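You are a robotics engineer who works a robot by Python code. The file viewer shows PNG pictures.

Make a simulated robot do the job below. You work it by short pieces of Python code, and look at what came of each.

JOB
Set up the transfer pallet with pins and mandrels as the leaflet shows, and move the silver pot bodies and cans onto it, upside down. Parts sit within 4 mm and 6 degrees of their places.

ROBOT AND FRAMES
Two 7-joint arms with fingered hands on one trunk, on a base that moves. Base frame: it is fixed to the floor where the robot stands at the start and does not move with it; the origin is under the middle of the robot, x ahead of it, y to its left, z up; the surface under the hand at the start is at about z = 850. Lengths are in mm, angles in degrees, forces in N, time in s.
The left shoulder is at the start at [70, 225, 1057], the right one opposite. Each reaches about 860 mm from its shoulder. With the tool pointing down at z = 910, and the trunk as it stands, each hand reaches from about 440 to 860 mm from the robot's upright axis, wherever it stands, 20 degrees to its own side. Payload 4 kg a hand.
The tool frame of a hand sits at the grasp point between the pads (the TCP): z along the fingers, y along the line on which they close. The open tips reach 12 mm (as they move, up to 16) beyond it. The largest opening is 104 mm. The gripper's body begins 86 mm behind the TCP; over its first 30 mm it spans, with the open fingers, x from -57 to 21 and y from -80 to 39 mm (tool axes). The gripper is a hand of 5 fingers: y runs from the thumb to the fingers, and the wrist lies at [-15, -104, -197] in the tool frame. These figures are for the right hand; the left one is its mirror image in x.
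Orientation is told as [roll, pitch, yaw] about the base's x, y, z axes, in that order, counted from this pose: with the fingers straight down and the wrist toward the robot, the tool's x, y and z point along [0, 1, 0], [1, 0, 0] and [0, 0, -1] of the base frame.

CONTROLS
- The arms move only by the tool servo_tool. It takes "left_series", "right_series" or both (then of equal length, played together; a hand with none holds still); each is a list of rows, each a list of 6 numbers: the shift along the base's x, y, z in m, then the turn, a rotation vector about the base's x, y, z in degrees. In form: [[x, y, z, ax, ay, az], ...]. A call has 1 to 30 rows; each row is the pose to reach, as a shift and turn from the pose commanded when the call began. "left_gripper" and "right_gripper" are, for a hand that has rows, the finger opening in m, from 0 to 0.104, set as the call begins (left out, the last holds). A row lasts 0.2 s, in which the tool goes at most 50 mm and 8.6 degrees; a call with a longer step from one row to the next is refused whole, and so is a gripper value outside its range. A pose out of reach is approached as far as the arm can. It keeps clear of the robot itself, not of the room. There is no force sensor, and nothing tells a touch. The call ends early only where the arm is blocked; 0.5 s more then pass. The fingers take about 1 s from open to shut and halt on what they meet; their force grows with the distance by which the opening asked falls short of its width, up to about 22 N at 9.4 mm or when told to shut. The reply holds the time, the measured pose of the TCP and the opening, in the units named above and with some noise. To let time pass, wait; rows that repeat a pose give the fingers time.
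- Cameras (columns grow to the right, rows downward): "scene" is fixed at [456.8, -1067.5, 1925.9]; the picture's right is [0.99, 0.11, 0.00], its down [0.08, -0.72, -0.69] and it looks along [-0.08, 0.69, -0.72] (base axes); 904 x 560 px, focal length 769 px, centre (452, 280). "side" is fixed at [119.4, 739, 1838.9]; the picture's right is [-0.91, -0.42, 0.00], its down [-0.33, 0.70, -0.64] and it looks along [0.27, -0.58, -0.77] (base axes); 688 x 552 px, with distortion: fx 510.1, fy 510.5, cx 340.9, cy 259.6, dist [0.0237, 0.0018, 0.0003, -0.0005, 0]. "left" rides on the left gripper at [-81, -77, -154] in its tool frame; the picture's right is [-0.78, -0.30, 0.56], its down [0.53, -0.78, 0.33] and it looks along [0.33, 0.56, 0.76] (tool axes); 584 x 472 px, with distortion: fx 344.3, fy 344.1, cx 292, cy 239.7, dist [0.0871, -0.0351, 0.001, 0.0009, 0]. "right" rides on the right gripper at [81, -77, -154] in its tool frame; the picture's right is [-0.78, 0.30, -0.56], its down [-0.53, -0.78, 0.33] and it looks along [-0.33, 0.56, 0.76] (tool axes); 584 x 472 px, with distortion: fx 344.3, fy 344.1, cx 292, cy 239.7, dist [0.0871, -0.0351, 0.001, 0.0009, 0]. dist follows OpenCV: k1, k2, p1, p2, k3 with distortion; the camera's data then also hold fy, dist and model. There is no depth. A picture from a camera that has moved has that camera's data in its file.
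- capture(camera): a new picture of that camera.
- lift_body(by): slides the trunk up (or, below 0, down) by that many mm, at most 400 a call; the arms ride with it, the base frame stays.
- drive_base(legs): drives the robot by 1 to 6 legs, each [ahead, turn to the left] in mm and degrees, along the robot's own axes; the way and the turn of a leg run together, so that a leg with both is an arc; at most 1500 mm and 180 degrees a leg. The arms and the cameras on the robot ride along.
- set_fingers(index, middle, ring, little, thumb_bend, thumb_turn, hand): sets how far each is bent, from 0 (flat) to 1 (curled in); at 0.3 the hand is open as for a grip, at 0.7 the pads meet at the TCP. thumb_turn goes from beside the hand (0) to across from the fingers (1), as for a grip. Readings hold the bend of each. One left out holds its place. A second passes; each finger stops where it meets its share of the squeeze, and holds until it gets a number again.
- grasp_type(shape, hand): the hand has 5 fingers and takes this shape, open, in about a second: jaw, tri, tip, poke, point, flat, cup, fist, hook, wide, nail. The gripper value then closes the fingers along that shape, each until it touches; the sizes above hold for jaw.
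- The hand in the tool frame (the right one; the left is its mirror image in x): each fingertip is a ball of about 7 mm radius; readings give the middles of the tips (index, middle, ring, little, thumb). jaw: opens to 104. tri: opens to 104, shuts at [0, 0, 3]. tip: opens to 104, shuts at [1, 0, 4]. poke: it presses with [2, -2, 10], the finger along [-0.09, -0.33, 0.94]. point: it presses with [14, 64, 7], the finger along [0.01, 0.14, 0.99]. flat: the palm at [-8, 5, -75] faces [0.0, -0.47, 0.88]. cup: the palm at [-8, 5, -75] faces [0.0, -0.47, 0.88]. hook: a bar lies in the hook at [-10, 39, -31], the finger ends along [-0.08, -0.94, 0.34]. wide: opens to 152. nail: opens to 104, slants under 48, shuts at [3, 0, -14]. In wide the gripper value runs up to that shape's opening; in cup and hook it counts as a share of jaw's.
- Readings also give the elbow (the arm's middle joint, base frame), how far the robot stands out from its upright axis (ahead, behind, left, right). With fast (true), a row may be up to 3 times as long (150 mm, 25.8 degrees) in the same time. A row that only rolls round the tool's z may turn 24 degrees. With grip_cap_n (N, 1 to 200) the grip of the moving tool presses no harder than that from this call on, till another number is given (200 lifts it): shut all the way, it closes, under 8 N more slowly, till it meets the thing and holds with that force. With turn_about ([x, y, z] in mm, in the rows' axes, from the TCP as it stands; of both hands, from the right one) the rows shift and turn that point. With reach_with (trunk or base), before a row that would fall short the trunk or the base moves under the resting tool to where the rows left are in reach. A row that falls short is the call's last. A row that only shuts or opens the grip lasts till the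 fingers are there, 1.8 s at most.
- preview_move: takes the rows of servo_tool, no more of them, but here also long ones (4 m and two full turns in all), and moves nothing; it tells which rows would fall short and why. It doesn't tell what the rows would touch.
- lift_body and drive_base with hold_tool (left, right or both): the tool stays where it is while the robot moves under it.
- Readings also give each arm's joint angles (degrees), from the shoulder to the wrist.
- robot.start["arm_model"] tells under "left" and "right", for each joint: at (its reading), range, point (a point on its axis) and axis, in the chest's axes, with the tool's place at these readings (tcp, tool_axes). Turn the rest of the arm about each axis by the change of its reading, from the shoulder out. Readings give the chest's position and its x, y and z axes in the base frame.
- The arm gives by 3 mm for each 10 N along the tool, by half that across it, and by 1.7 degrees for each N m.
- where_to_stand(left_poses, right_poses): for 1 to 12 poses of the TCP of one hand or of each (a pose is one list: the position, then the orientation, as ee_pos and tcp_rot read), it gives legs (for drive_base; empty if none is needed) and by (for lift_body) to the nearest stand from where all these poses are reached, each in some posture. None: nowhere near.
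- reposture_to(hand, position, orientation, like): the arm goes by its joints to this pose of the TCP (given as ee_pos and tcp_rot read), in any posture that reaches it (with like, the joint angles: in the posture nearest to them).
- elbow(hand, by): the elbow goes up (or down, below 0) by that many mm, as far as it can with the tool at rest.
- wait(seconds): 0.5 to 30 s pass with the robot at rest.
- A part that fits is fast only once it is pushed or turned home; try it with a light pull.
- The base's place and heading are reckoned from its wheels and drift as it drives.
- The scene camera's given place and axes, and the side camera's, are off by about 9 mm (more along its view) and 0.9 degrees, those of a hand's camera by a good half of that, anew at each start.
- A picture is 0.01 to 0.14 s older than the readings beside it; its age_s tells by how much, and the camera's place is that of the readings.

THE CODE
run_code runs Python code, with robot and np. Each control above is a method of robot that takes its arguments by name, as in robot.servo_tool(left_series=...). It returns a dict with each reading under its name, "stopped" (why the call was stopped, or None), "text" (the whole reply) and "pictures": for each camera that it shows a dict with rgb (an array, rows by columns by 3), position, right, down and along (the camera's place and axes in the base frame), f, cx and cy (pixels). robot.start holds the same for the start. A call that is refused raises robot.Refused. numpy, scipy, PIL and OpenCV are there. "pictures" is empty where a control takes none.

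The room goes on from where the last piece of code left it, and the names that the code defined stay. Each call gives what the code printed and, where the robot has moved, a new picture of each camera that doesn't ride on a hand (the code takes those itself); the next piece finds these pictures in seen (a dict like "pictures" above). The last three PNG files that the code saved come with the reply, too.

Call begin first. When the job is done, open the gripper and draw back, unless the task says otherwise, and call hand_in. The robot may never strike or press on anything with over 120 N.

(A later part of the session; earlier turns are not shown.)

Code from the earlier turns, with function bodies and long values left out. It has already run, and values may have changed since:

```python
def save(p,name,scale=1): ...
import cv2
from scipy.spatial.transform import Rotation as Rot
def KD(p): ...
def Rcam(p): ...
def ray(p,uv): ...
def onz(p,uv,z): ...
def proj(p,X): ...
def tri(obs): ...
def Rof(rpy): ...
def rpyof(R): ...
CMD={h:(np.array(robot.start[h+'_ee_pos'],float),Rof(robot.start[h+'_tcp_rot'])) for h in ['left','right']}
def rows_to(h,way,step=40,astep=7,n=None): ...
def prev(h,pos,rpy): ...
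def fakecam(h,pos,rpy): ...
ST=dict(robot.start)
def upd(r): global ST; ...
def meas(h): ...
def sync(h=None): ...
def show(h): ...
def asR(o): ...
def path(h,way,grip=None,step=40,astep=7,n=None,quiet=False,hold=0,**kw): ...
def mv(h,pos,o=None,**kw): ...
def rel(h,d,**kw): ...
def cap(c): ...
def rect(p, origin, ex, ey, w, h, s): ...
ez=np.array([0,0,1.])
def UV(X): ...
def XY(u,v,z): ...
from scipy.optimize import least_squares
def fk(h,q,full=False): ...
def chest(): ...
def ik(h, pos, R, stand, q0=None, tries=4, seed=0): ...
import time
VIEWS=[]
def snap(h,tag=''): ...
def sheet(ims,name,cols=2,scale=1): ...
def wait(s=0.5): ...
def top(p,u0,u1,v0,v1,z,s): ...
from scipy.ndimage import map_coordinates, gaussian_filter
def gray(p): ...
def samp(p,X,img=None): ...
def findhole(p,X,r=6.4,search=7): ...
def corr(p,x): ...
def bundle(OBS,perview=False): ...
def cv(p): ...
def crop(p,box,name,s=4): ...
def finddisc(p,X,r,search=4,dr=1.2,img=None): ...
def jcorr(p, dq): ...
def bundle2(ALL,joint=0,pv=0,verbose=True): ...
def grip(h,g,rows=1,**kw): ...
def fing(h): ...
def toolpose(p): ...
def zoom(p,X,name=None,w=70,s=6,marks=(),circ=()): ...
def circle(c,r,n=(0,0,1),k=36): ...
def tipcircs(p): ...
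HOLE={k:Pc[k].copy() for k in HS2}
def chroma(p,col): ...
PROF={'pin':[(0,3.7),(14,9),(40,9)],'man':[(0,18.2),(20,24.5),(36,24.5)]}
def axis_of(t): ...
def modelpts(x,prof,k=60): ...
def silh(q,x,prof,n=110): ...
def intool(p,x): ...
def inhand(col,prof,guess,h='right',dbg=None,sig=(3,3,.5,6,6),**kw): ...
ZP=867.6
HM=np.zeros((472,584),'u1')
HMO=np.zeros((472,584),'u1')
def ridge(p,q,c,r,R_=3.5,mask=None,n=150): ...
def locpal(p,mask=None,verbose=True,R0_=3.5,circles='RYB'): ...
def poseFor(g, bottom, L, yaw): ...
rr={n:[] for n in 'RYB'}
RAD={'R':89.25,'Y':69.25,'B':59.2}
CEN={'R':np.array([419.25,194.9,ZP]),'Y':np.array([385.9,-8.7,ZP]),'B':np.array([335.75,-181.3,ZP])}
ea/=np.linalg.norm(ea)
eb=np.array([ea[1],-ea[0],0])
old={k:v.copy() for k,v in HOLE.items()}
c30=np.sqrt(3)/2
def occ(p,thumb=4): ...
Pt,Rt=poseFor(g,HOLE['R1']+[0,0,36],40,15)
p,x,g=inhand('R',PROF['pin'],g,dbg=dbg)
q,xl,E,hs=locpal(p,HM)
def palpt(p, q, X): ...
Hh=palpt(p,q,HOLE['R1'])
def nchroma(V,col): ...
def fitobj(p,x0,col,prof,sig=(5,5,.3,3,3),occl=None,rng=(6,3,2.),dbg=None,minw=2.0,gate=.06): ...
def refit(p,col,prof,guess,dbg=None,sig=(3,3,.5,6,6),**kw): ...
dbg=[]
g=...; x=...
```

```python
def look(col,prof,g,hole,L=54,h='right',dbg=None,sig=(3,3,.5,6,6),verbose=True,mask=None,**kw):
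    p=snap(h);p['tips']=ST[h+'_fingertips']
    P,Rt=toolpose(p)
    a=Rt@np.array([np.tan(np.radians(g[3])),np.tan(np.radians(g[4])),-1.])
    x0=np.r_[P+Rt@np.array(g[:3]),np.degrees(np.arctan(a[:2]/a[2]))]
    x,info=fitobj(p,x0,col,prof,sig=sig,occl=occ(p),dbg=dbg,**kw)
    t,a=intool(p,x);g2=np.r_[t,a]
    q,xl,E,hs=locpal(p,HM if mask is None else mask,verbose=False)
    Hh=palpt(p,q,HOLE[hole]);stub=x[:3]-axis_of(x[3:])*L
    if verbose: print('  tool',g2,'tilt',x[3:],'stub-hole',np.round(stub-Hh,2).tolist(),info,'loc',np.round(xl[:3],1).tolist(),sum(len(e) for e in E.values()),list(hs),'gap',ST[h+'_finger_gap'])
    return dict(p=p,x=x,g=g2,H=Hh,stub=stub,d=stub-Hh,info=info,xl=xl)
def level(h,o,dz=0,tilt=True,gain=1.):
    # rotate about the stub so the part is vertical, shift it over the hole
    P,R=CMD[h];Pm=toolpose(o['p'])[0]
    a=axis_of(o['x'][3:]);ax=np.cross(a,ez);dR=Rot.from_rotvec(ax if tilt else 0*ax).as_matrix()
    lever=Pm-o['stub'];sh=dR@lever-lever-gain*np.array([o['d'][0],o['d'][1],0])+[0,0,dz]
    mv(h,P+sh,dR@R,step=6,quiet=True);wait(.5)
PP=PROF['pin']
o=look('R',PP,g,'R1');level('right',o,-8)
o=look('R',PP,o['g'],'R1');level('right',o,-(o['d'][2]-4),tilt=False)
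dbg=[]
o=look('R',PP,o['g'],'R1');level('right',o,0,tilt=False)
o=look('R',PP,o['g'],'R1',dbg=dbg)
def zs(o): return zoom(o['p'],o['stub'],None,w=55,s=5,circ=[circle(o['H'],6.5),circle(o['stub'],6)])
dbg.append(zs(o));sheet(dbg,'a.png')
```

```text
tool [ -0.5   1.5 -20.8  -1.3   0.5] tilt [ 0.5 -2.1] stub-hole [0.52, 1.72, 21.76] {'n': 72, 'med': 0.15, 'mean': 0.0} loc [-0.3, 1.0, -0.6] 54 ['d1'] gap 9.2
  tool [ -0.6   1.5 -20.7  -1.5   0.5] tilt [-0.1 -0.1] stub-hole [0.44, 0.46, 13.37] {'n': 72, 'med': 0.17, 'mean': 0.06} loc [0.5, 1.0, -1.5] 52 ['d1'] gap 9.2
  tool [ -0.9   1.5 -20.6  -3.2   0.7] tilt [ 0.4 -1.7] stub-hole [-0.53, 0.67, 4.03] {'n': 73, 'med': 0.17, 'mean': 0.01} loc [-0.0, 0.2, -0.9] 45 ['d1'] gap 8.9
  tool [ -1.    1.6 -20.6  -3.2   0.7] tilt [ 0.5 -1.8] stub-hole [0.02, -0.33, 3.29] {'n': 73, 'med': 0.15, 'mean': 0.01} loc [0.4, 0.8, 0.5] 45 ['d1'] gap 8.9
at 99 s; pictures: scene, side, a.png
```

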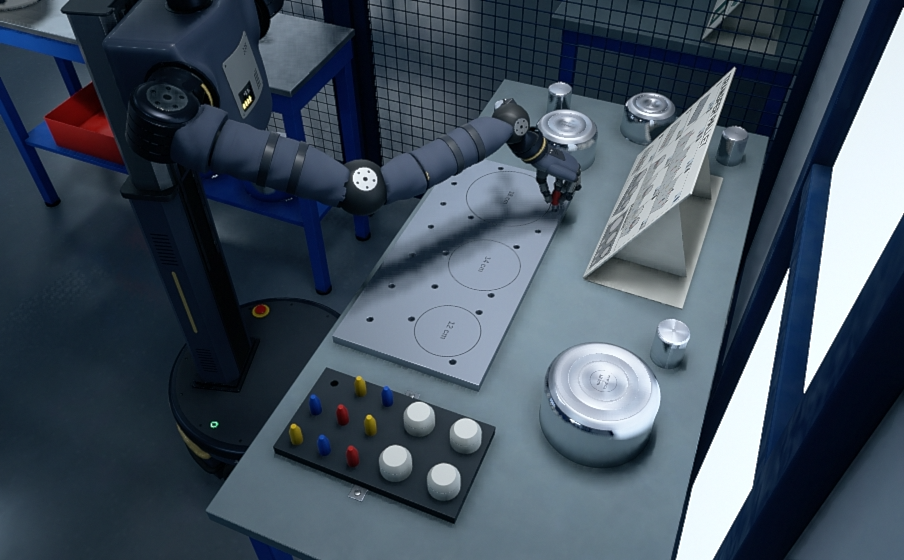

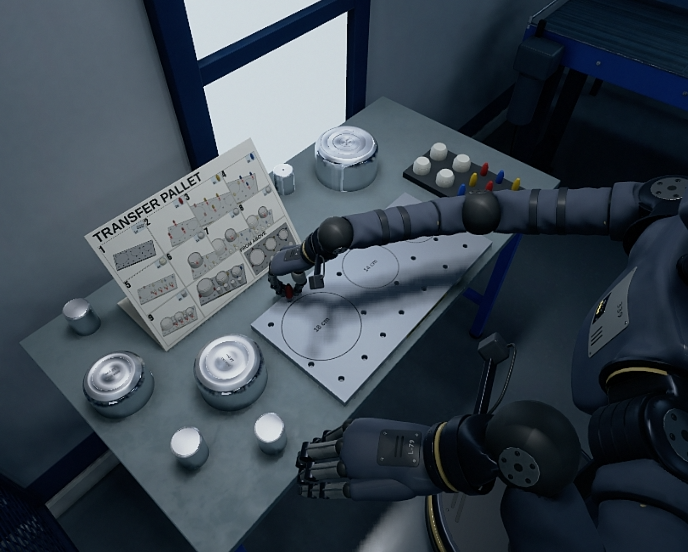

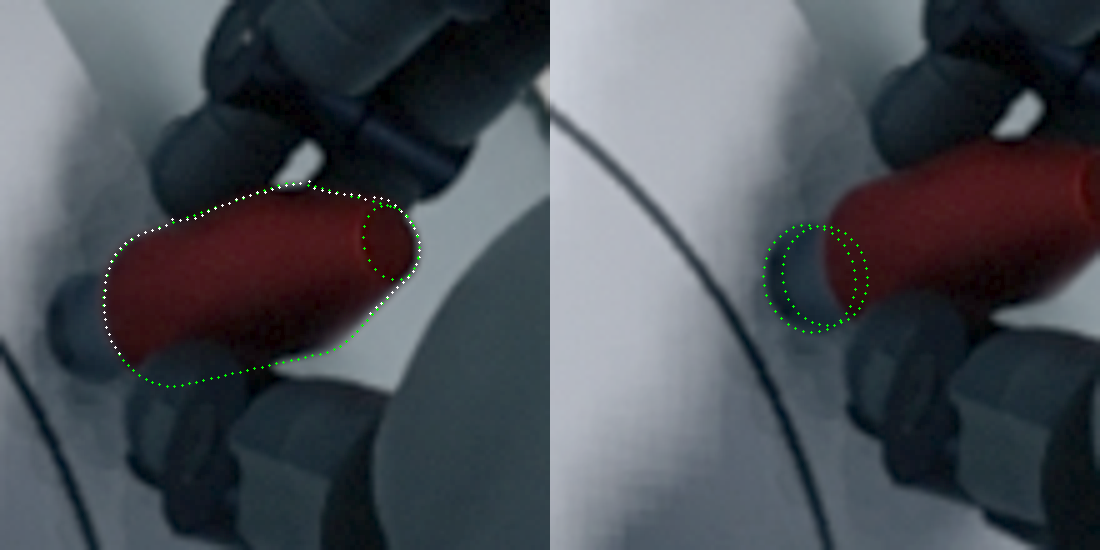

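```python
dbg=[]
level('right',o,0)
o=look('R',PP,o['g'],'R1');dbg.append(zs(o))
for i in range(3):
    level('right',o,-3.5,tilt=False,gain=.7 if i==0 else 0)
    o=look('R',PP,o['g'],'R1');dbg.append(zs(o))
sheet(dbg,'a.png')
```

```text
tool [ -1.    1.6 -20.5  -3.3   0.7] tilt [0.2 0.1] stub-hole [-0.1, 0.13, 4.39] {'n': 73, 'med': 0.15, 'mean': 0.01} loc [-1.1, -0.5, -0.3] 47 ['d1'] gap 8.9
  tool [  0.1   2.2 -20.5  -1.2   1.4] tilt [0.5 2.4] stub-hole [-0.5, -0.53, 0.14] {'n': 72, 'med': 0.14, 'mean': 0.01} loc [0.5, 0.0, -0.6] 45 ['d1'] gap 9.2
  tool [ -0.8   3.1 -20.4  -1.9   1.6] tilt [0.8 1.7] stub-hole [0.37, -0.73, -3.23] {'n': 74, 'med': 0.19, 'mean': 0.04} loc [-0.5, 0.2, -0.4] 44 ['d1'] gap 10.6
  tool [ -1.2   3.3 -20.3  -2.4   1.8] tilt [1.  1.4] stub-hole [0.58, -0.75, -3.75] {'n': 74, 'med': 0.23, 'mean': 0.03} loc [-0.4, 1.6, -0.7] 44 ['d1'] gap 10.7
at 104 s; pictures: scene, side, a.png
```

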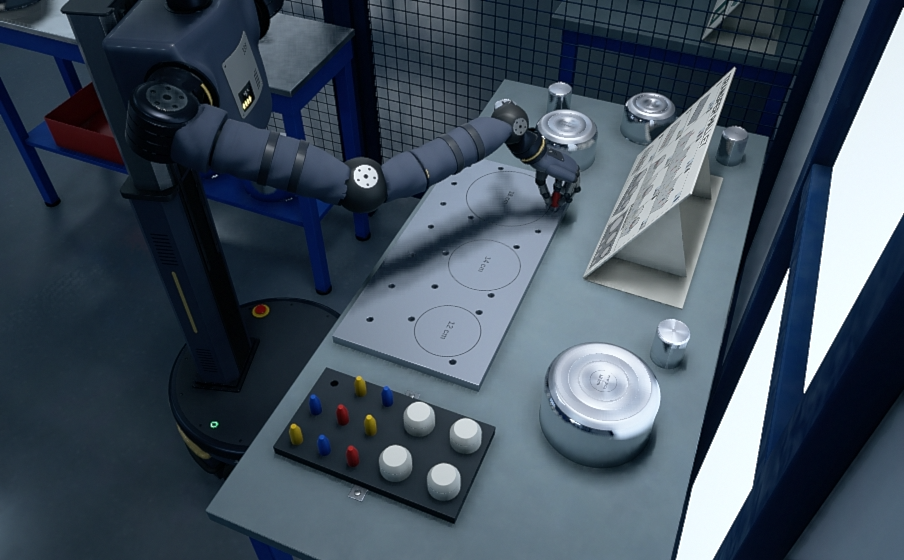

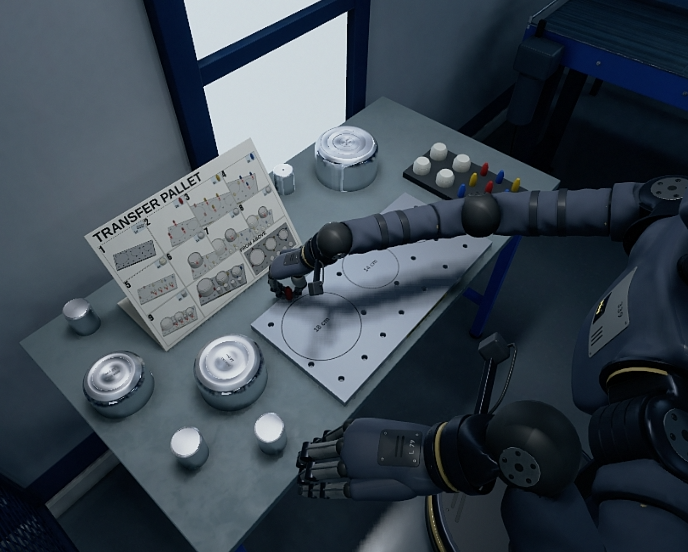

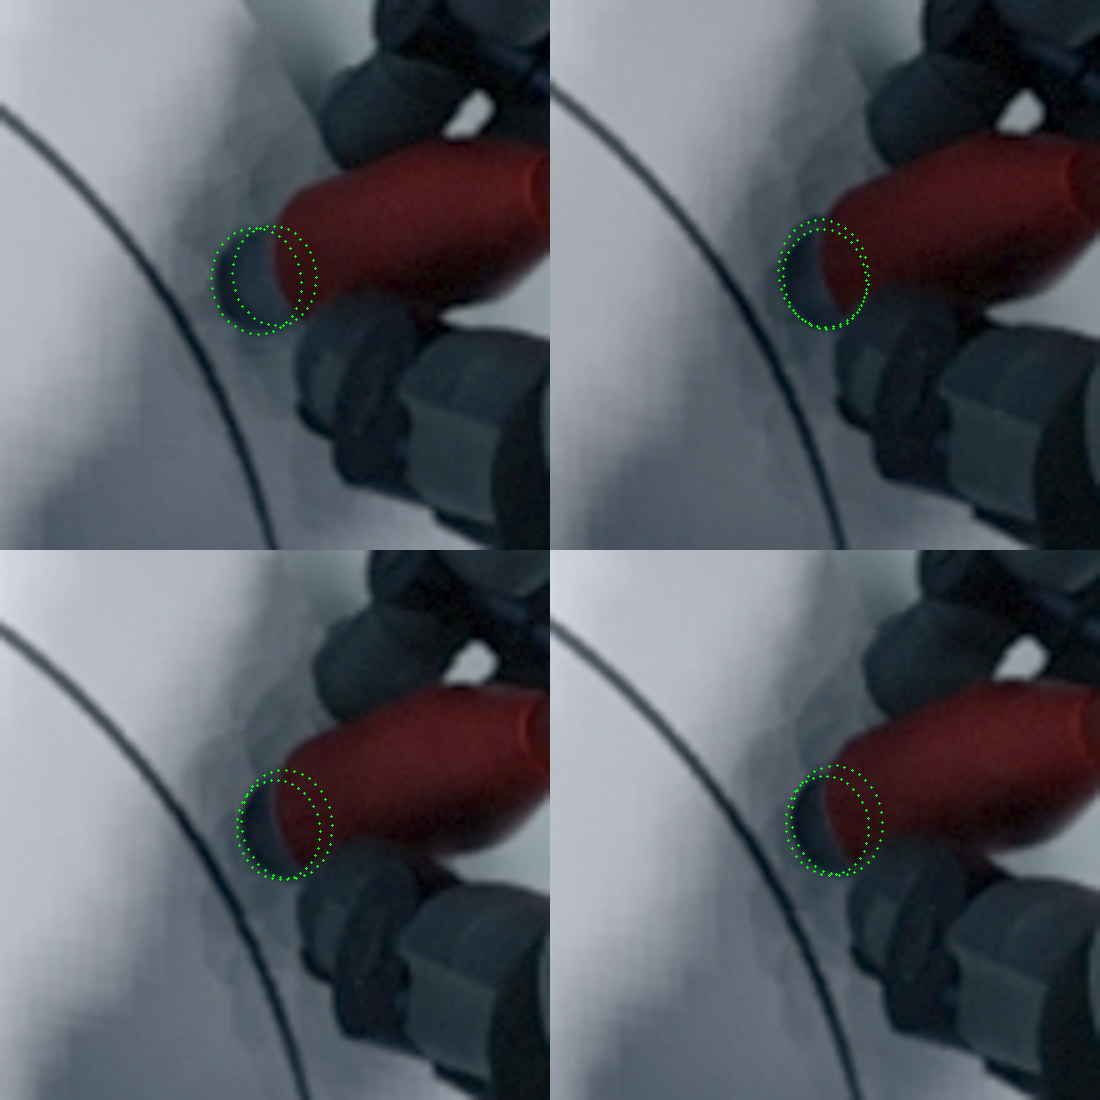

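```python
dbg=[]
rel('right',[0,0,4],step=2,quiet=True);wait(.5);o=look('R',PP,o['g'],'R1');dbg.append(zs(o))
rel('right',[0,0,4],step=2,quiet=True);wait(.5);o=look('R',PP,o['g'],'R1');dbg.append(zs(o))
rel('right',[0,0,12],step=4,quiet=True);wait(.5);o=look('R',PP,o['g'],'R1');dbg.append(zs(o));fing('right')
sheet(dbg,'a.png')
path('right',[(CMD['right'][0]+[0,0,80],None),((400,100,1090),(0,0,15))])
grip('left',0)
fc=fakecam('left',(440,250,1040),(0,-55,-35));print(fc['position'],proj(fc,[400,100,1070]))
prev('left',(440,250,1040),(0,-55,-35))
```

```text
tool [ -0.3   2.3 -20.3  -1.3   1. ] tilt [0.1 2.2] stub-hole [0.08, -0.81, -2.84] {'n': 75, 'med': 0.18, 'mean': 0.03} loc [-0.8, 0.8, 0.2] 44 ['d1'] gap 9.1
  tool [ -0.4   2.  -20.2  -1.5   0.9] tilt [-0.  2.] stub-hole [0.05, -0.34, 0.34] {'n': 75, 'med': 0.13, 'mean': 0.0} loc [0.6, 0.5, 0.3] 45 ['d1'] gap 9.0
  tool [ -0.4   2.1 -20.2  -1.4   1.3] tilt [0.4 2.1] stub-hole [-0.55, -0.68, 13.28] {'n': 75, 'med': 0.14, 'mean': 0.0} loc [-0.4, 1.4, -1.3] 54 ['d1'] gap 9.0
tri gap 9.0 bend [0.66, 0.69, 1.0, 1.0, 0.66, 1.0] tips [[8.5, 12.2, 3.9], [-9.7, 10.1, 2.3], [-24.2, -4.0, -65.4], [-38.1, -5.6, -70.5], [-1.3, -14.5, 2.8]]
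right t 110.2 pos [ 399.4   99.6 1089.4] rot [-0.3  0.2 14.9] gap 10.1 err [-0.6 -0.4 -0.6] elbow [ 174.6 -177.4 1134.7] chest [-198.9  142.2 1208.2]
[ 254.   281.3 1065.3] [504.1  92.5]
every row is in reach
left fingertips at the last pose, as now bent (base frame): [[440.0, 242.0, 1041.0], [449.0, 257.0, 1041.0], [457.0, 271.0, 1044.0], [459.0, 289.0, 1053.0], [439.0, 250.0, 1034.0]]
at 114 s; pictures: scene, side, a.png
```

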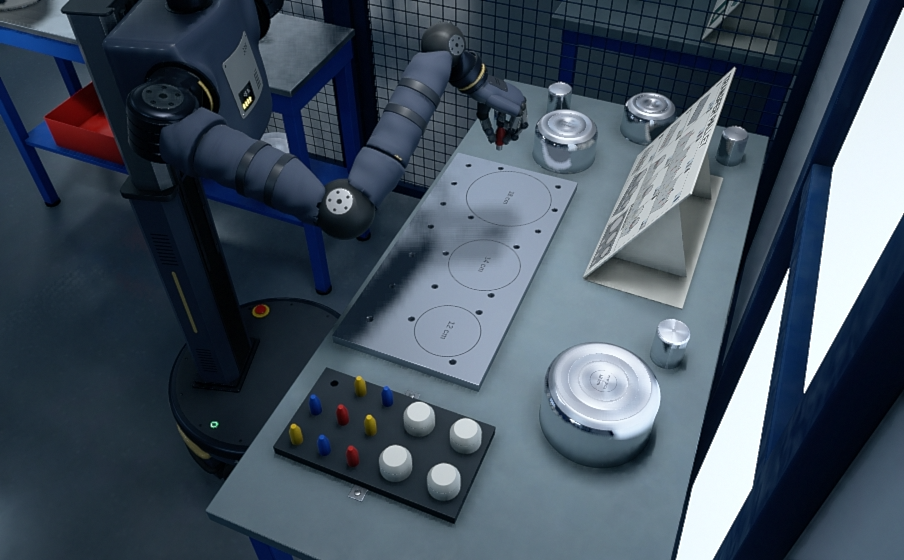

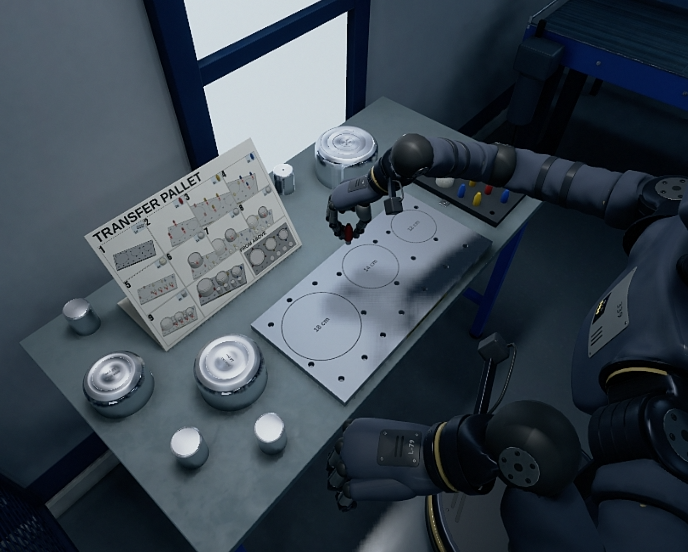

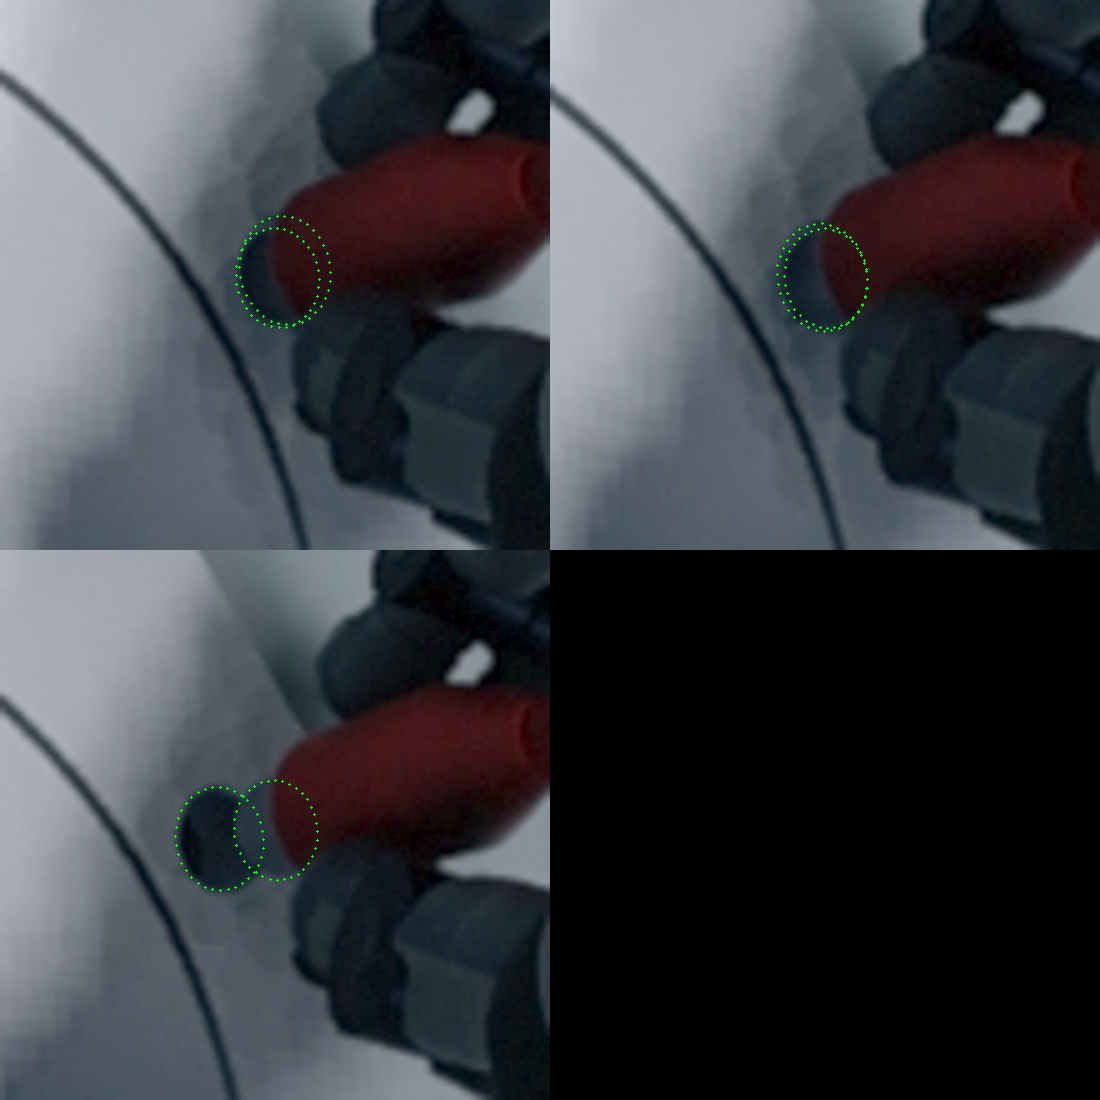

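```python
path('left',[((330,400,1150),(0,-40,-15)),((470,240,1040),(0,-58,-35))]);wait(1)
pl=snap('left');p,x,g=inhand('R',PP,o['g'])
save(pl,'a.png',1.5)
zoom(pl,x[:3]-[0,0,28],'b.png',w=65,s=8,circ=[circle(x[:3]-axis_of(x[3:])*d,r,axis_of(x[3:])) for d,r in PP+[(54,6)]])
```

```text
left t 118.0 pos [ 468.7  239.5 1041.5] rot [  0.3 -58.2 -35.3] gap 0.1 err [-1.3 -0.5  1.5] elbow [  50.   560.8 1000.6] chest [-200.9  143.1 1206.9]
obj [ 402.3  101.4 1110.5    2.7   -2.5] tool [ -0.7   2.4 -20.2] [-3.4  1.9] {'n': 75, 'med': 0.14, 'mean': -0.0} gap 10.0
at 119 s; pictures: scene, side, a.png, b.png
```

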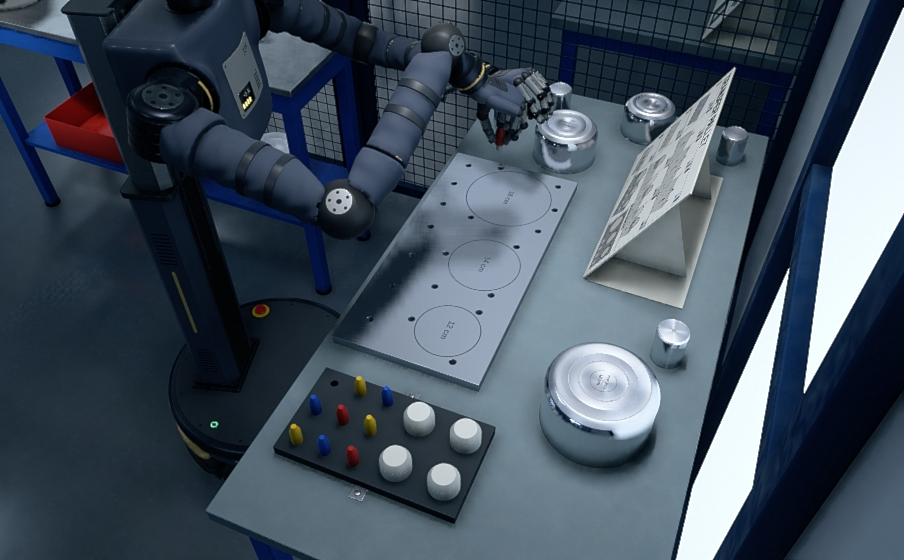

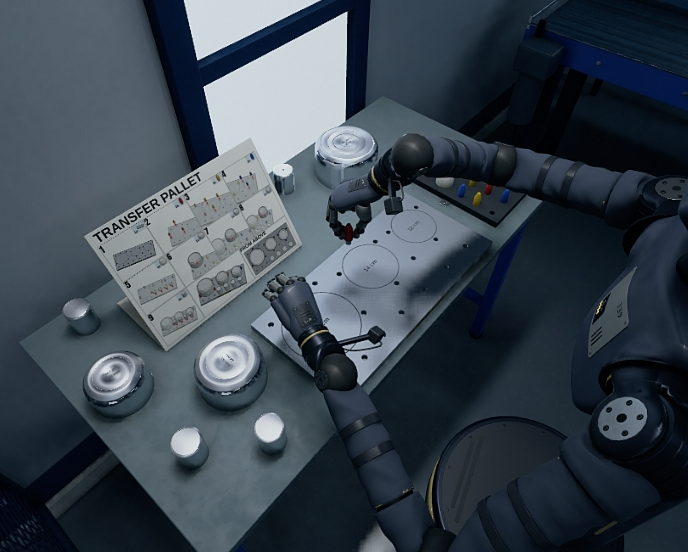

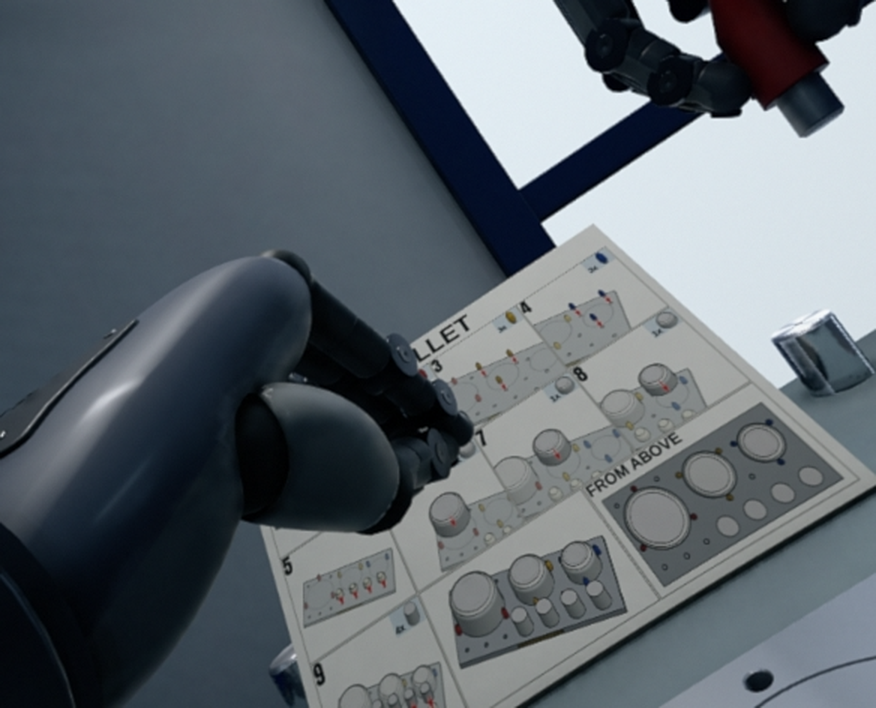

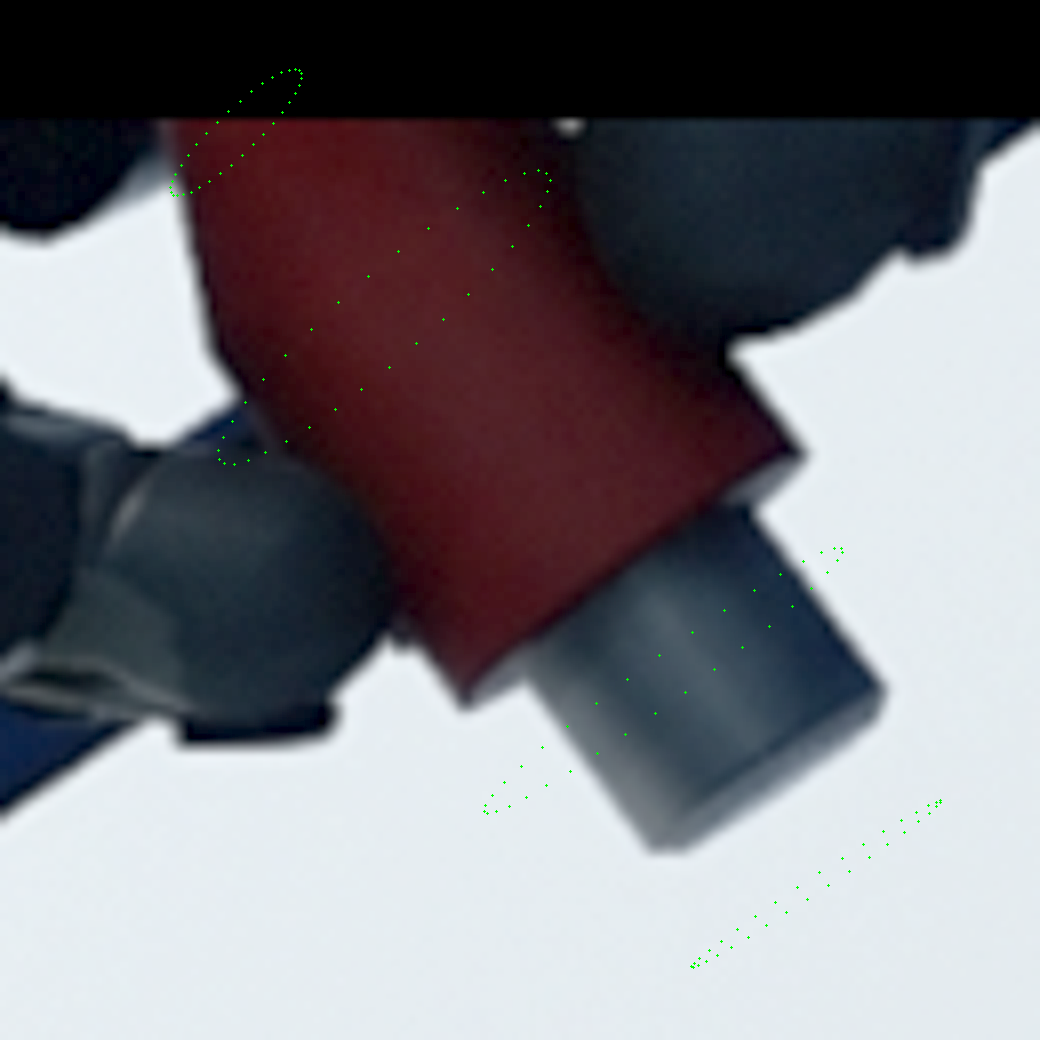

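```python
c=np.round(proj(cv(pl),x[:3]-[0,0,28])).astype(int)
def unz(u,c=c,w=65,s=8): return (np.array(u,float)+.5)/s-.5+c-w
ql=cv(pl);a=axis_of(x[3:]);vd=x[:3]-ql['position'];vd-=a*(vd@a);vd/=np.linalg.norm(vd);sd=np.cross(vd,a)
def onpl(u):
    d=ray(ql,unz(u))[0];t=((x[:3]-ql['position'])@vd)/(d@vd);X=ql['position']+d*t-x[:3];return np.array([X@sd,-X@a])
for n,u in dict(shL=(465,707),shR=(808,455),chL=(648,848),chR=(886,692),tipL=(685,851),tipR=(875,722),tap=(213,352),stL=(522,680),stR=(757,510),idx=(255,580)).items(): print(n,np.round(onpl(u),2).tolist())
rel('left',[0,0,45]);wait(1);pl2=snap('left')
P,Rt=toolpose(p)
tc=[circle(P+Rt@np.array(t),7,vd,24) for t in ST['right_fingertips']]
zoom(pl2,x[:3]-[0,0,25],'b.png',w=75,s=7,circ=[circle(x[:3]-axis_of(x[3:])*d,r,axis_of(x[3:])) for d,r in PP+[(54,6)]]+tc)
fing('right')
```

```text
shL [-6.92, 34.42]
shR [10.2, 34.86]
chL [-4.39, 47.1]
chR [6.95, 47.57]
tipL [-3.24, 48.43]
tipR [5.91, 48.55]
tap [-6.39, 8.73]
stL [-4.28, 35.18]
stR [7.39, 35.55]
idx [-10.96, 20.78]
left t 119.8 pos [ 469.9  239.3 1085.1] rot [  0.1 -58.1 -35.1] gap 0.1 err [-0.1 -0.7  0.1] elbow [  61.9  569.4 1022.4] chest [-199.7  141.9 1206.3]
tri gap 10.0 bend [0.67, 0.69, 1.0, 1.0, 0.65, 1.0] tips [[9.6, 10.6, 4.2], [-8.9, 9.1, 2.7], [-24.2, -4.0, -65.4], [-38.1, -5.6, -70.5], [-1.3, -14.5, 2.8]]
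at 121 s; pictures: scene, side, b.png
```

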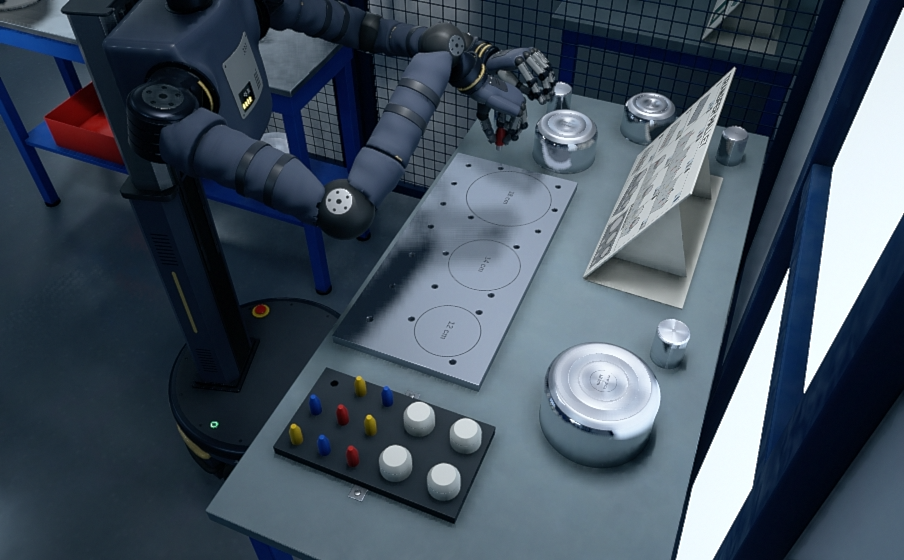

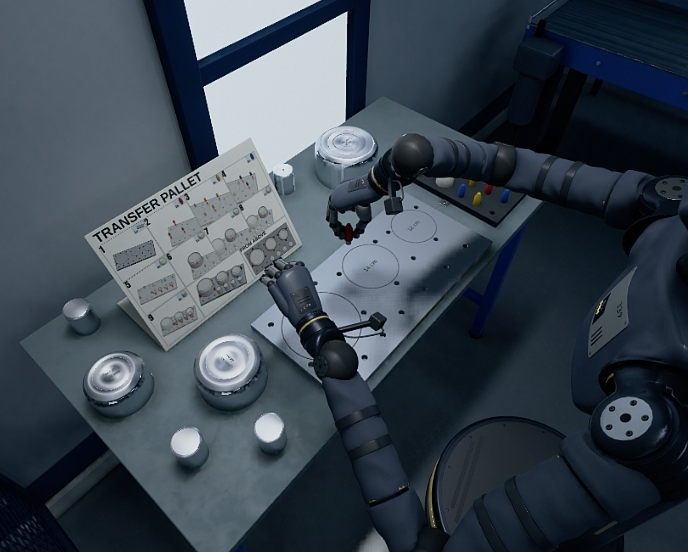

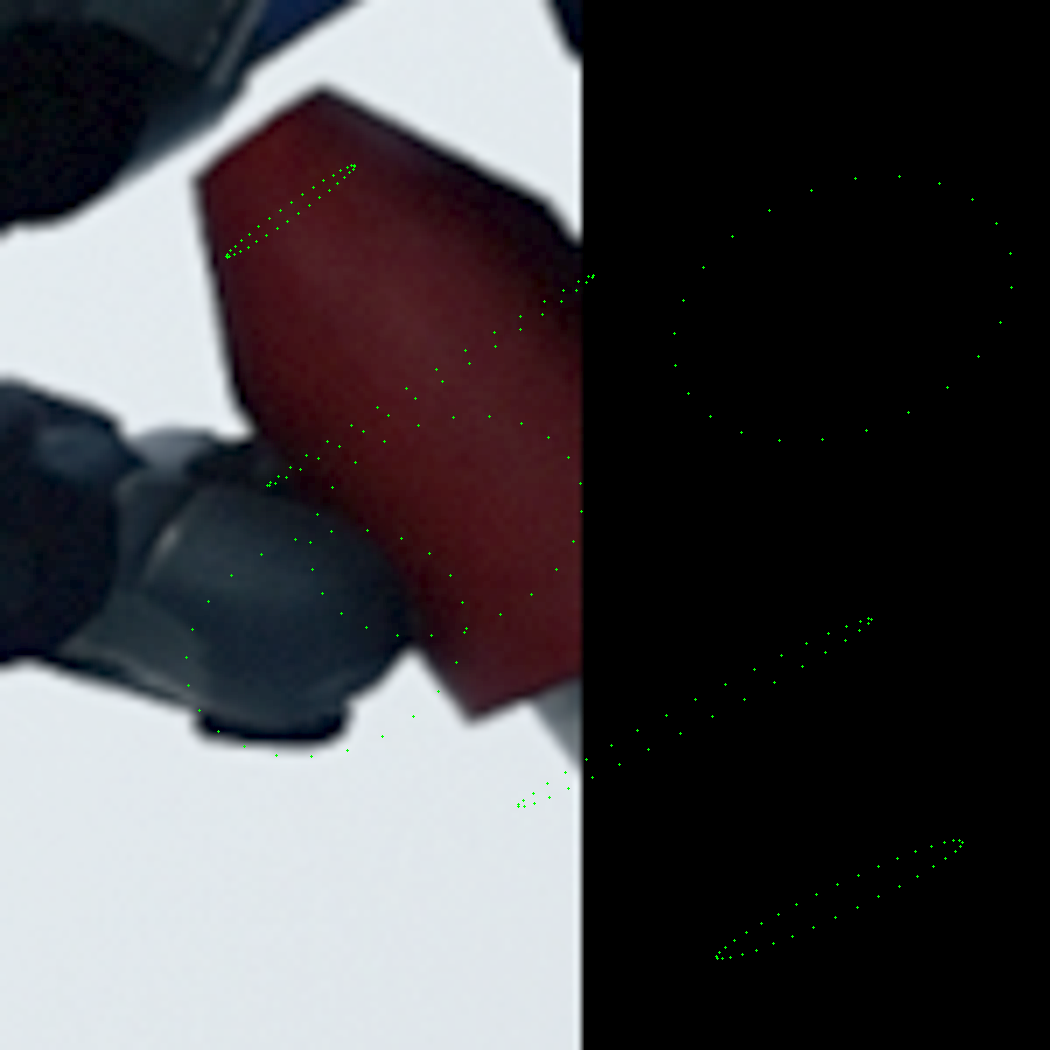

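```python
path('left',[((330,400,1150),(0,-40,-15)),((180,560,1250),(0,-10,15))],quiet=True)
g=np.array([0.3,1.3,-22.5,-2.5,1.2])
SG=(3,3,.03,6,6)
Pt,Rt=poseFor(g,HOLE['R1']+[0,0,34],40,15)
path('right',[(Pt+[0,0,50],Rt),(Pt,Rt)]);wait(.5)
o=look('R',PP,g,'R1',sig=SG);level('right',o,-8)
o=look('R',PP,o['g'],'R1',sig=SG);level('right',o,-(o['d'][2]-3.5))
o=look('R',PP,o['g'],'R1',sig=SG);level('right',o,0,tilt=False)
dbg=[]
o=look('R',PP,o['g'],'R1',sig=SG);dbg.append(zs(o))
for i in range(3):
    level('right',o,-3,tilt=False,gain=.7 if i==0 else 0)
    o=look('R',PP,o['g'],'R1',sig=SG);dbg.append(zs(o))
sheet(dbg,'a.png')
```

```text
right t 125.8 pos [515.4 166.1 919.9] rot [-2.6 -1.3 14.9] gap 10.2 err [-0.4  0.7  0.8] elbow [ 175.9  -69.4 1094.5] chest [-199.6  142.5 1205.9]
  tool [  0.9   1.5 -22.5  -1.2   1.8] tilt [-0.2  1.3] stub-hole [-0.24, 0.42, 20.14] {'n': 76, 'med': 0.16, 'mean': 0.03} loc [-1.5, 0.3, -0.8] 55 ['d1'] gap 10.3
  tool [  0.8   1.5 -22.5  -1.2   1.8] tilt [0.1 0. ] stub-hole [-0.41, -0.2, 11.71] {'n': 76, 'med': 0.17, 'mean': 0.07} loc [-0.0, 0.2, -0.7] 50 ['d1'] gap 10.3
  tool [  0.8   1.5 -22.5  -1.2   1.5] tilt [-0.1  0. ] stub-hole [0.3, -0.2, 2.43] {'n': 76, 'med': 0.15, 'mean': 0.03} loc [-0.0, -0.8, -0.6] 45 ['d1'] gap 10.3
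  tool [  0.8   1.6 -22.5  -1.2   1.6] tilt [-0.  0.] stub-hole [0.35, -0.23, 2.52] {'n': 76, 'med': 0.12, 'mean': 0.04} loc [0.0, -0.7, -0.7] 44 ['d1'] gap 10.3
  tool [  0.8   1.7 -22.5  -1.3   1.7] tilt [0.1 0.1] stub-hole [-0.54, -0.17, 0.0] {'n': 76, 'med': 0.18, 'mean': 0.08} loc [-0.6, 1.0, -1.4] 41 ['d1'] gap 10.3
  tool [  0.8   1.9 -22.5  -0.9   1.8] tilt [0.  0.5] stub-hole [0.42, -0.47, -2.18] {'n': 75, 'med': 0.17, 'mean': 0.05} loc [-1.1, 1.3, -0.3] 43 ['d1'] gap 10.4
  tool [  0.6   2.3 -22.5  -1.3   1.9] tilt [ 0.  -0.1] stub-hole [0.84, -0.64, -2.82] {'n': 77, 'med': 0.21, 'mean': 0.08} loc [-0.1, 0.2, 0.1] 42 ['d1'] gap 10.2
at 133 s; pictures: scene, side, a.png
```

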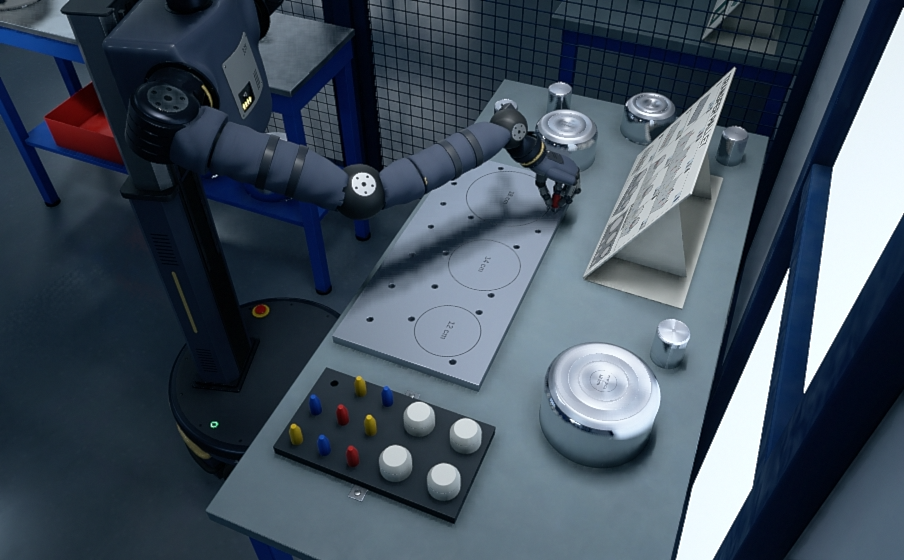

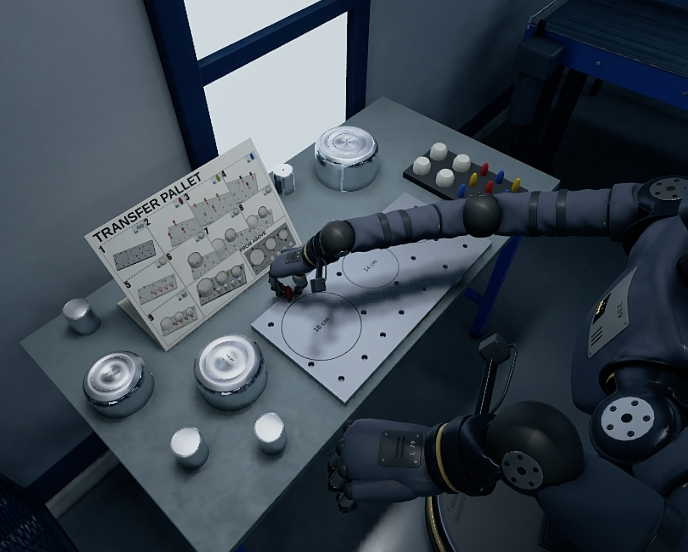

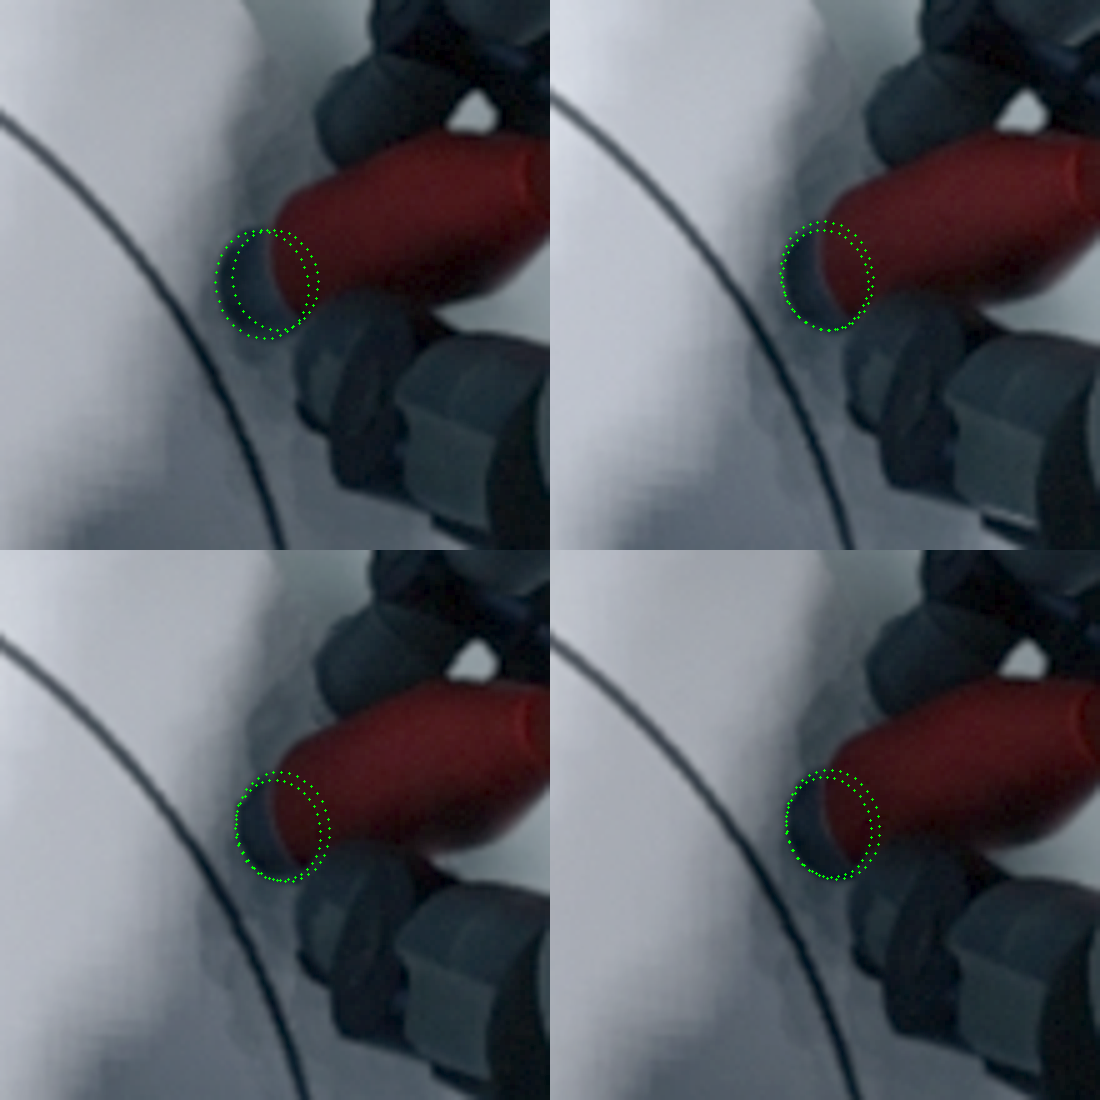

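```python
def avgcap(h,n=6):
    ps=[]
    for i in range(n):
        ps.append(cap(h)); time.sleep(.1)
    p=dict(ps[-1]);p['hand']=h;p['rgb']=np.mean([a['rgb'] for a in ps],0).round().astype('u1');p['f32']=np.mean([a['rgb'] for a in ps],0);return p
pa=avgcap('right',8)
def enh(p,X,w=28,s=18,lo=None,hi=None):
    c=np.round(proj(cv(p),X)).astype(int);a=p.get('f32',p['rgb'].astype(float))[c[1]-w:c[1]+w,c[0]-w:c[0]+w]
    a=cv2.resize(a,None,fx=s,fy=s,interpolation=cv2.INTER_CUBIC);lo=np.percentile(a,1) if lo is None else lo;hi=np.percentile(a,90) if hi is None else hi
    return (255*np.clip((a-lo)/(hi-lo),0,1)**.6).astype('u1')
save(enh(pa,o['H']),'a.png')
show('right');print(toolpose(pa)[0],CMD['right'][0])
```

```text
right t 132.6 pos [516.5 163.8 897.3] rot [-1.3 -1.7 14.9] gap 10.2 err [ 0.6 -1.   3.4] elbow [ 171.2  -72.9 1081. ] chest [-200.1  141.9 1205.9]
[515.9 164.5 896.2] [515.9 164.8 893.9]
at 133 s; pictures: a.png
```

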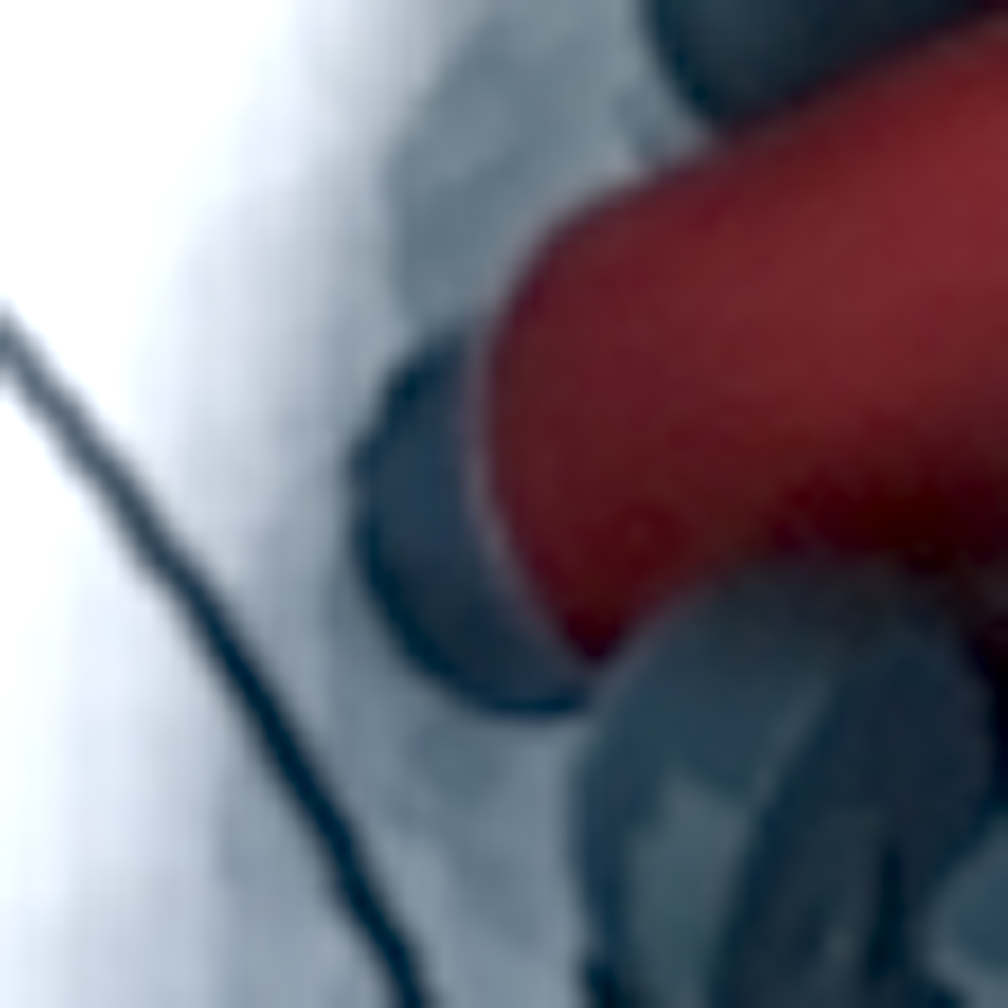

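```python
grip('right',0,grip_cap_n=22);wait(.5)
dbg=[]
o=look('R',PP,o['g'],'R1',sig=SG)
for i in range(3):
    rel('right',[0,0,-2],quiet=True);wait(.5)
    o=look('R',PP,o['g'],'R1',sig=SG);print('   defl',toolpose(o['p'])[0]-CMD['right'][0]);dbg.append(enh(o['p'],o['H'],35,8))
sheet(dbg,'a.png');fing('right')
```

```text
tool [  0.    2.6 -22.5  -3.3   2.5] tilt [ 1.1 -1.7] stub-hole [0.89, -0.64, -2.9] {'n': 74, 'med': 0.19, 'mean': 0.02} loc [0.2, -0.0, -0.7] 41 ['d1'] gap 9.6
  tool [  0.6   2.1 -22.5  -2.9   1.9] tilt [ 0.6 -1.3] stub-hole [0.63, -0.48, -7.88] {'n': 73, 'med': 0.21, 'mean': 0.0} loc [0.1, 0.9, -0.3] 40 ['d1'] gap 8.9
   defl [ 0.3 -2.1 -0.4]
  tool [  2.    3.4 -22.5  -0.1   3.1] tilt [1.1 1.6] stub-hole [0.29, -0.5, -10.29] {'n': 74, 'med': 0.21, 'mean': 0.02} loc [0.1, 0.1, 0.2] 41 ['d1'] gap 9.2
   defl [-0.4 -0.1 -1.3]
  tool [  1.6   3.3 -22.5  -1.3   3.7] tilt [1.9 0.5] stub-hole [0.04, -0.24, -11.2] {'n': 73, 'med': 0.21, 'mean': 0.0} loc [-0.9, 0.2, 0.2] 40 ['d1'] gap 8.9
   defl [ 1.  -0.6 -0.3]
tri gap 8.9 bend [0.67, 0.7, 1.0, 1.0, 0.65, 1.0] tips [[10.0, 11.1, 3.5], [-8.7, 8.0, 2.9], [-24.2, -4.0, -65.4], [-38.1, -5.6, -70.5], [-0.1, -12.9, 2.4]]
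at 137 s; pictures: scene, side, a.png
```

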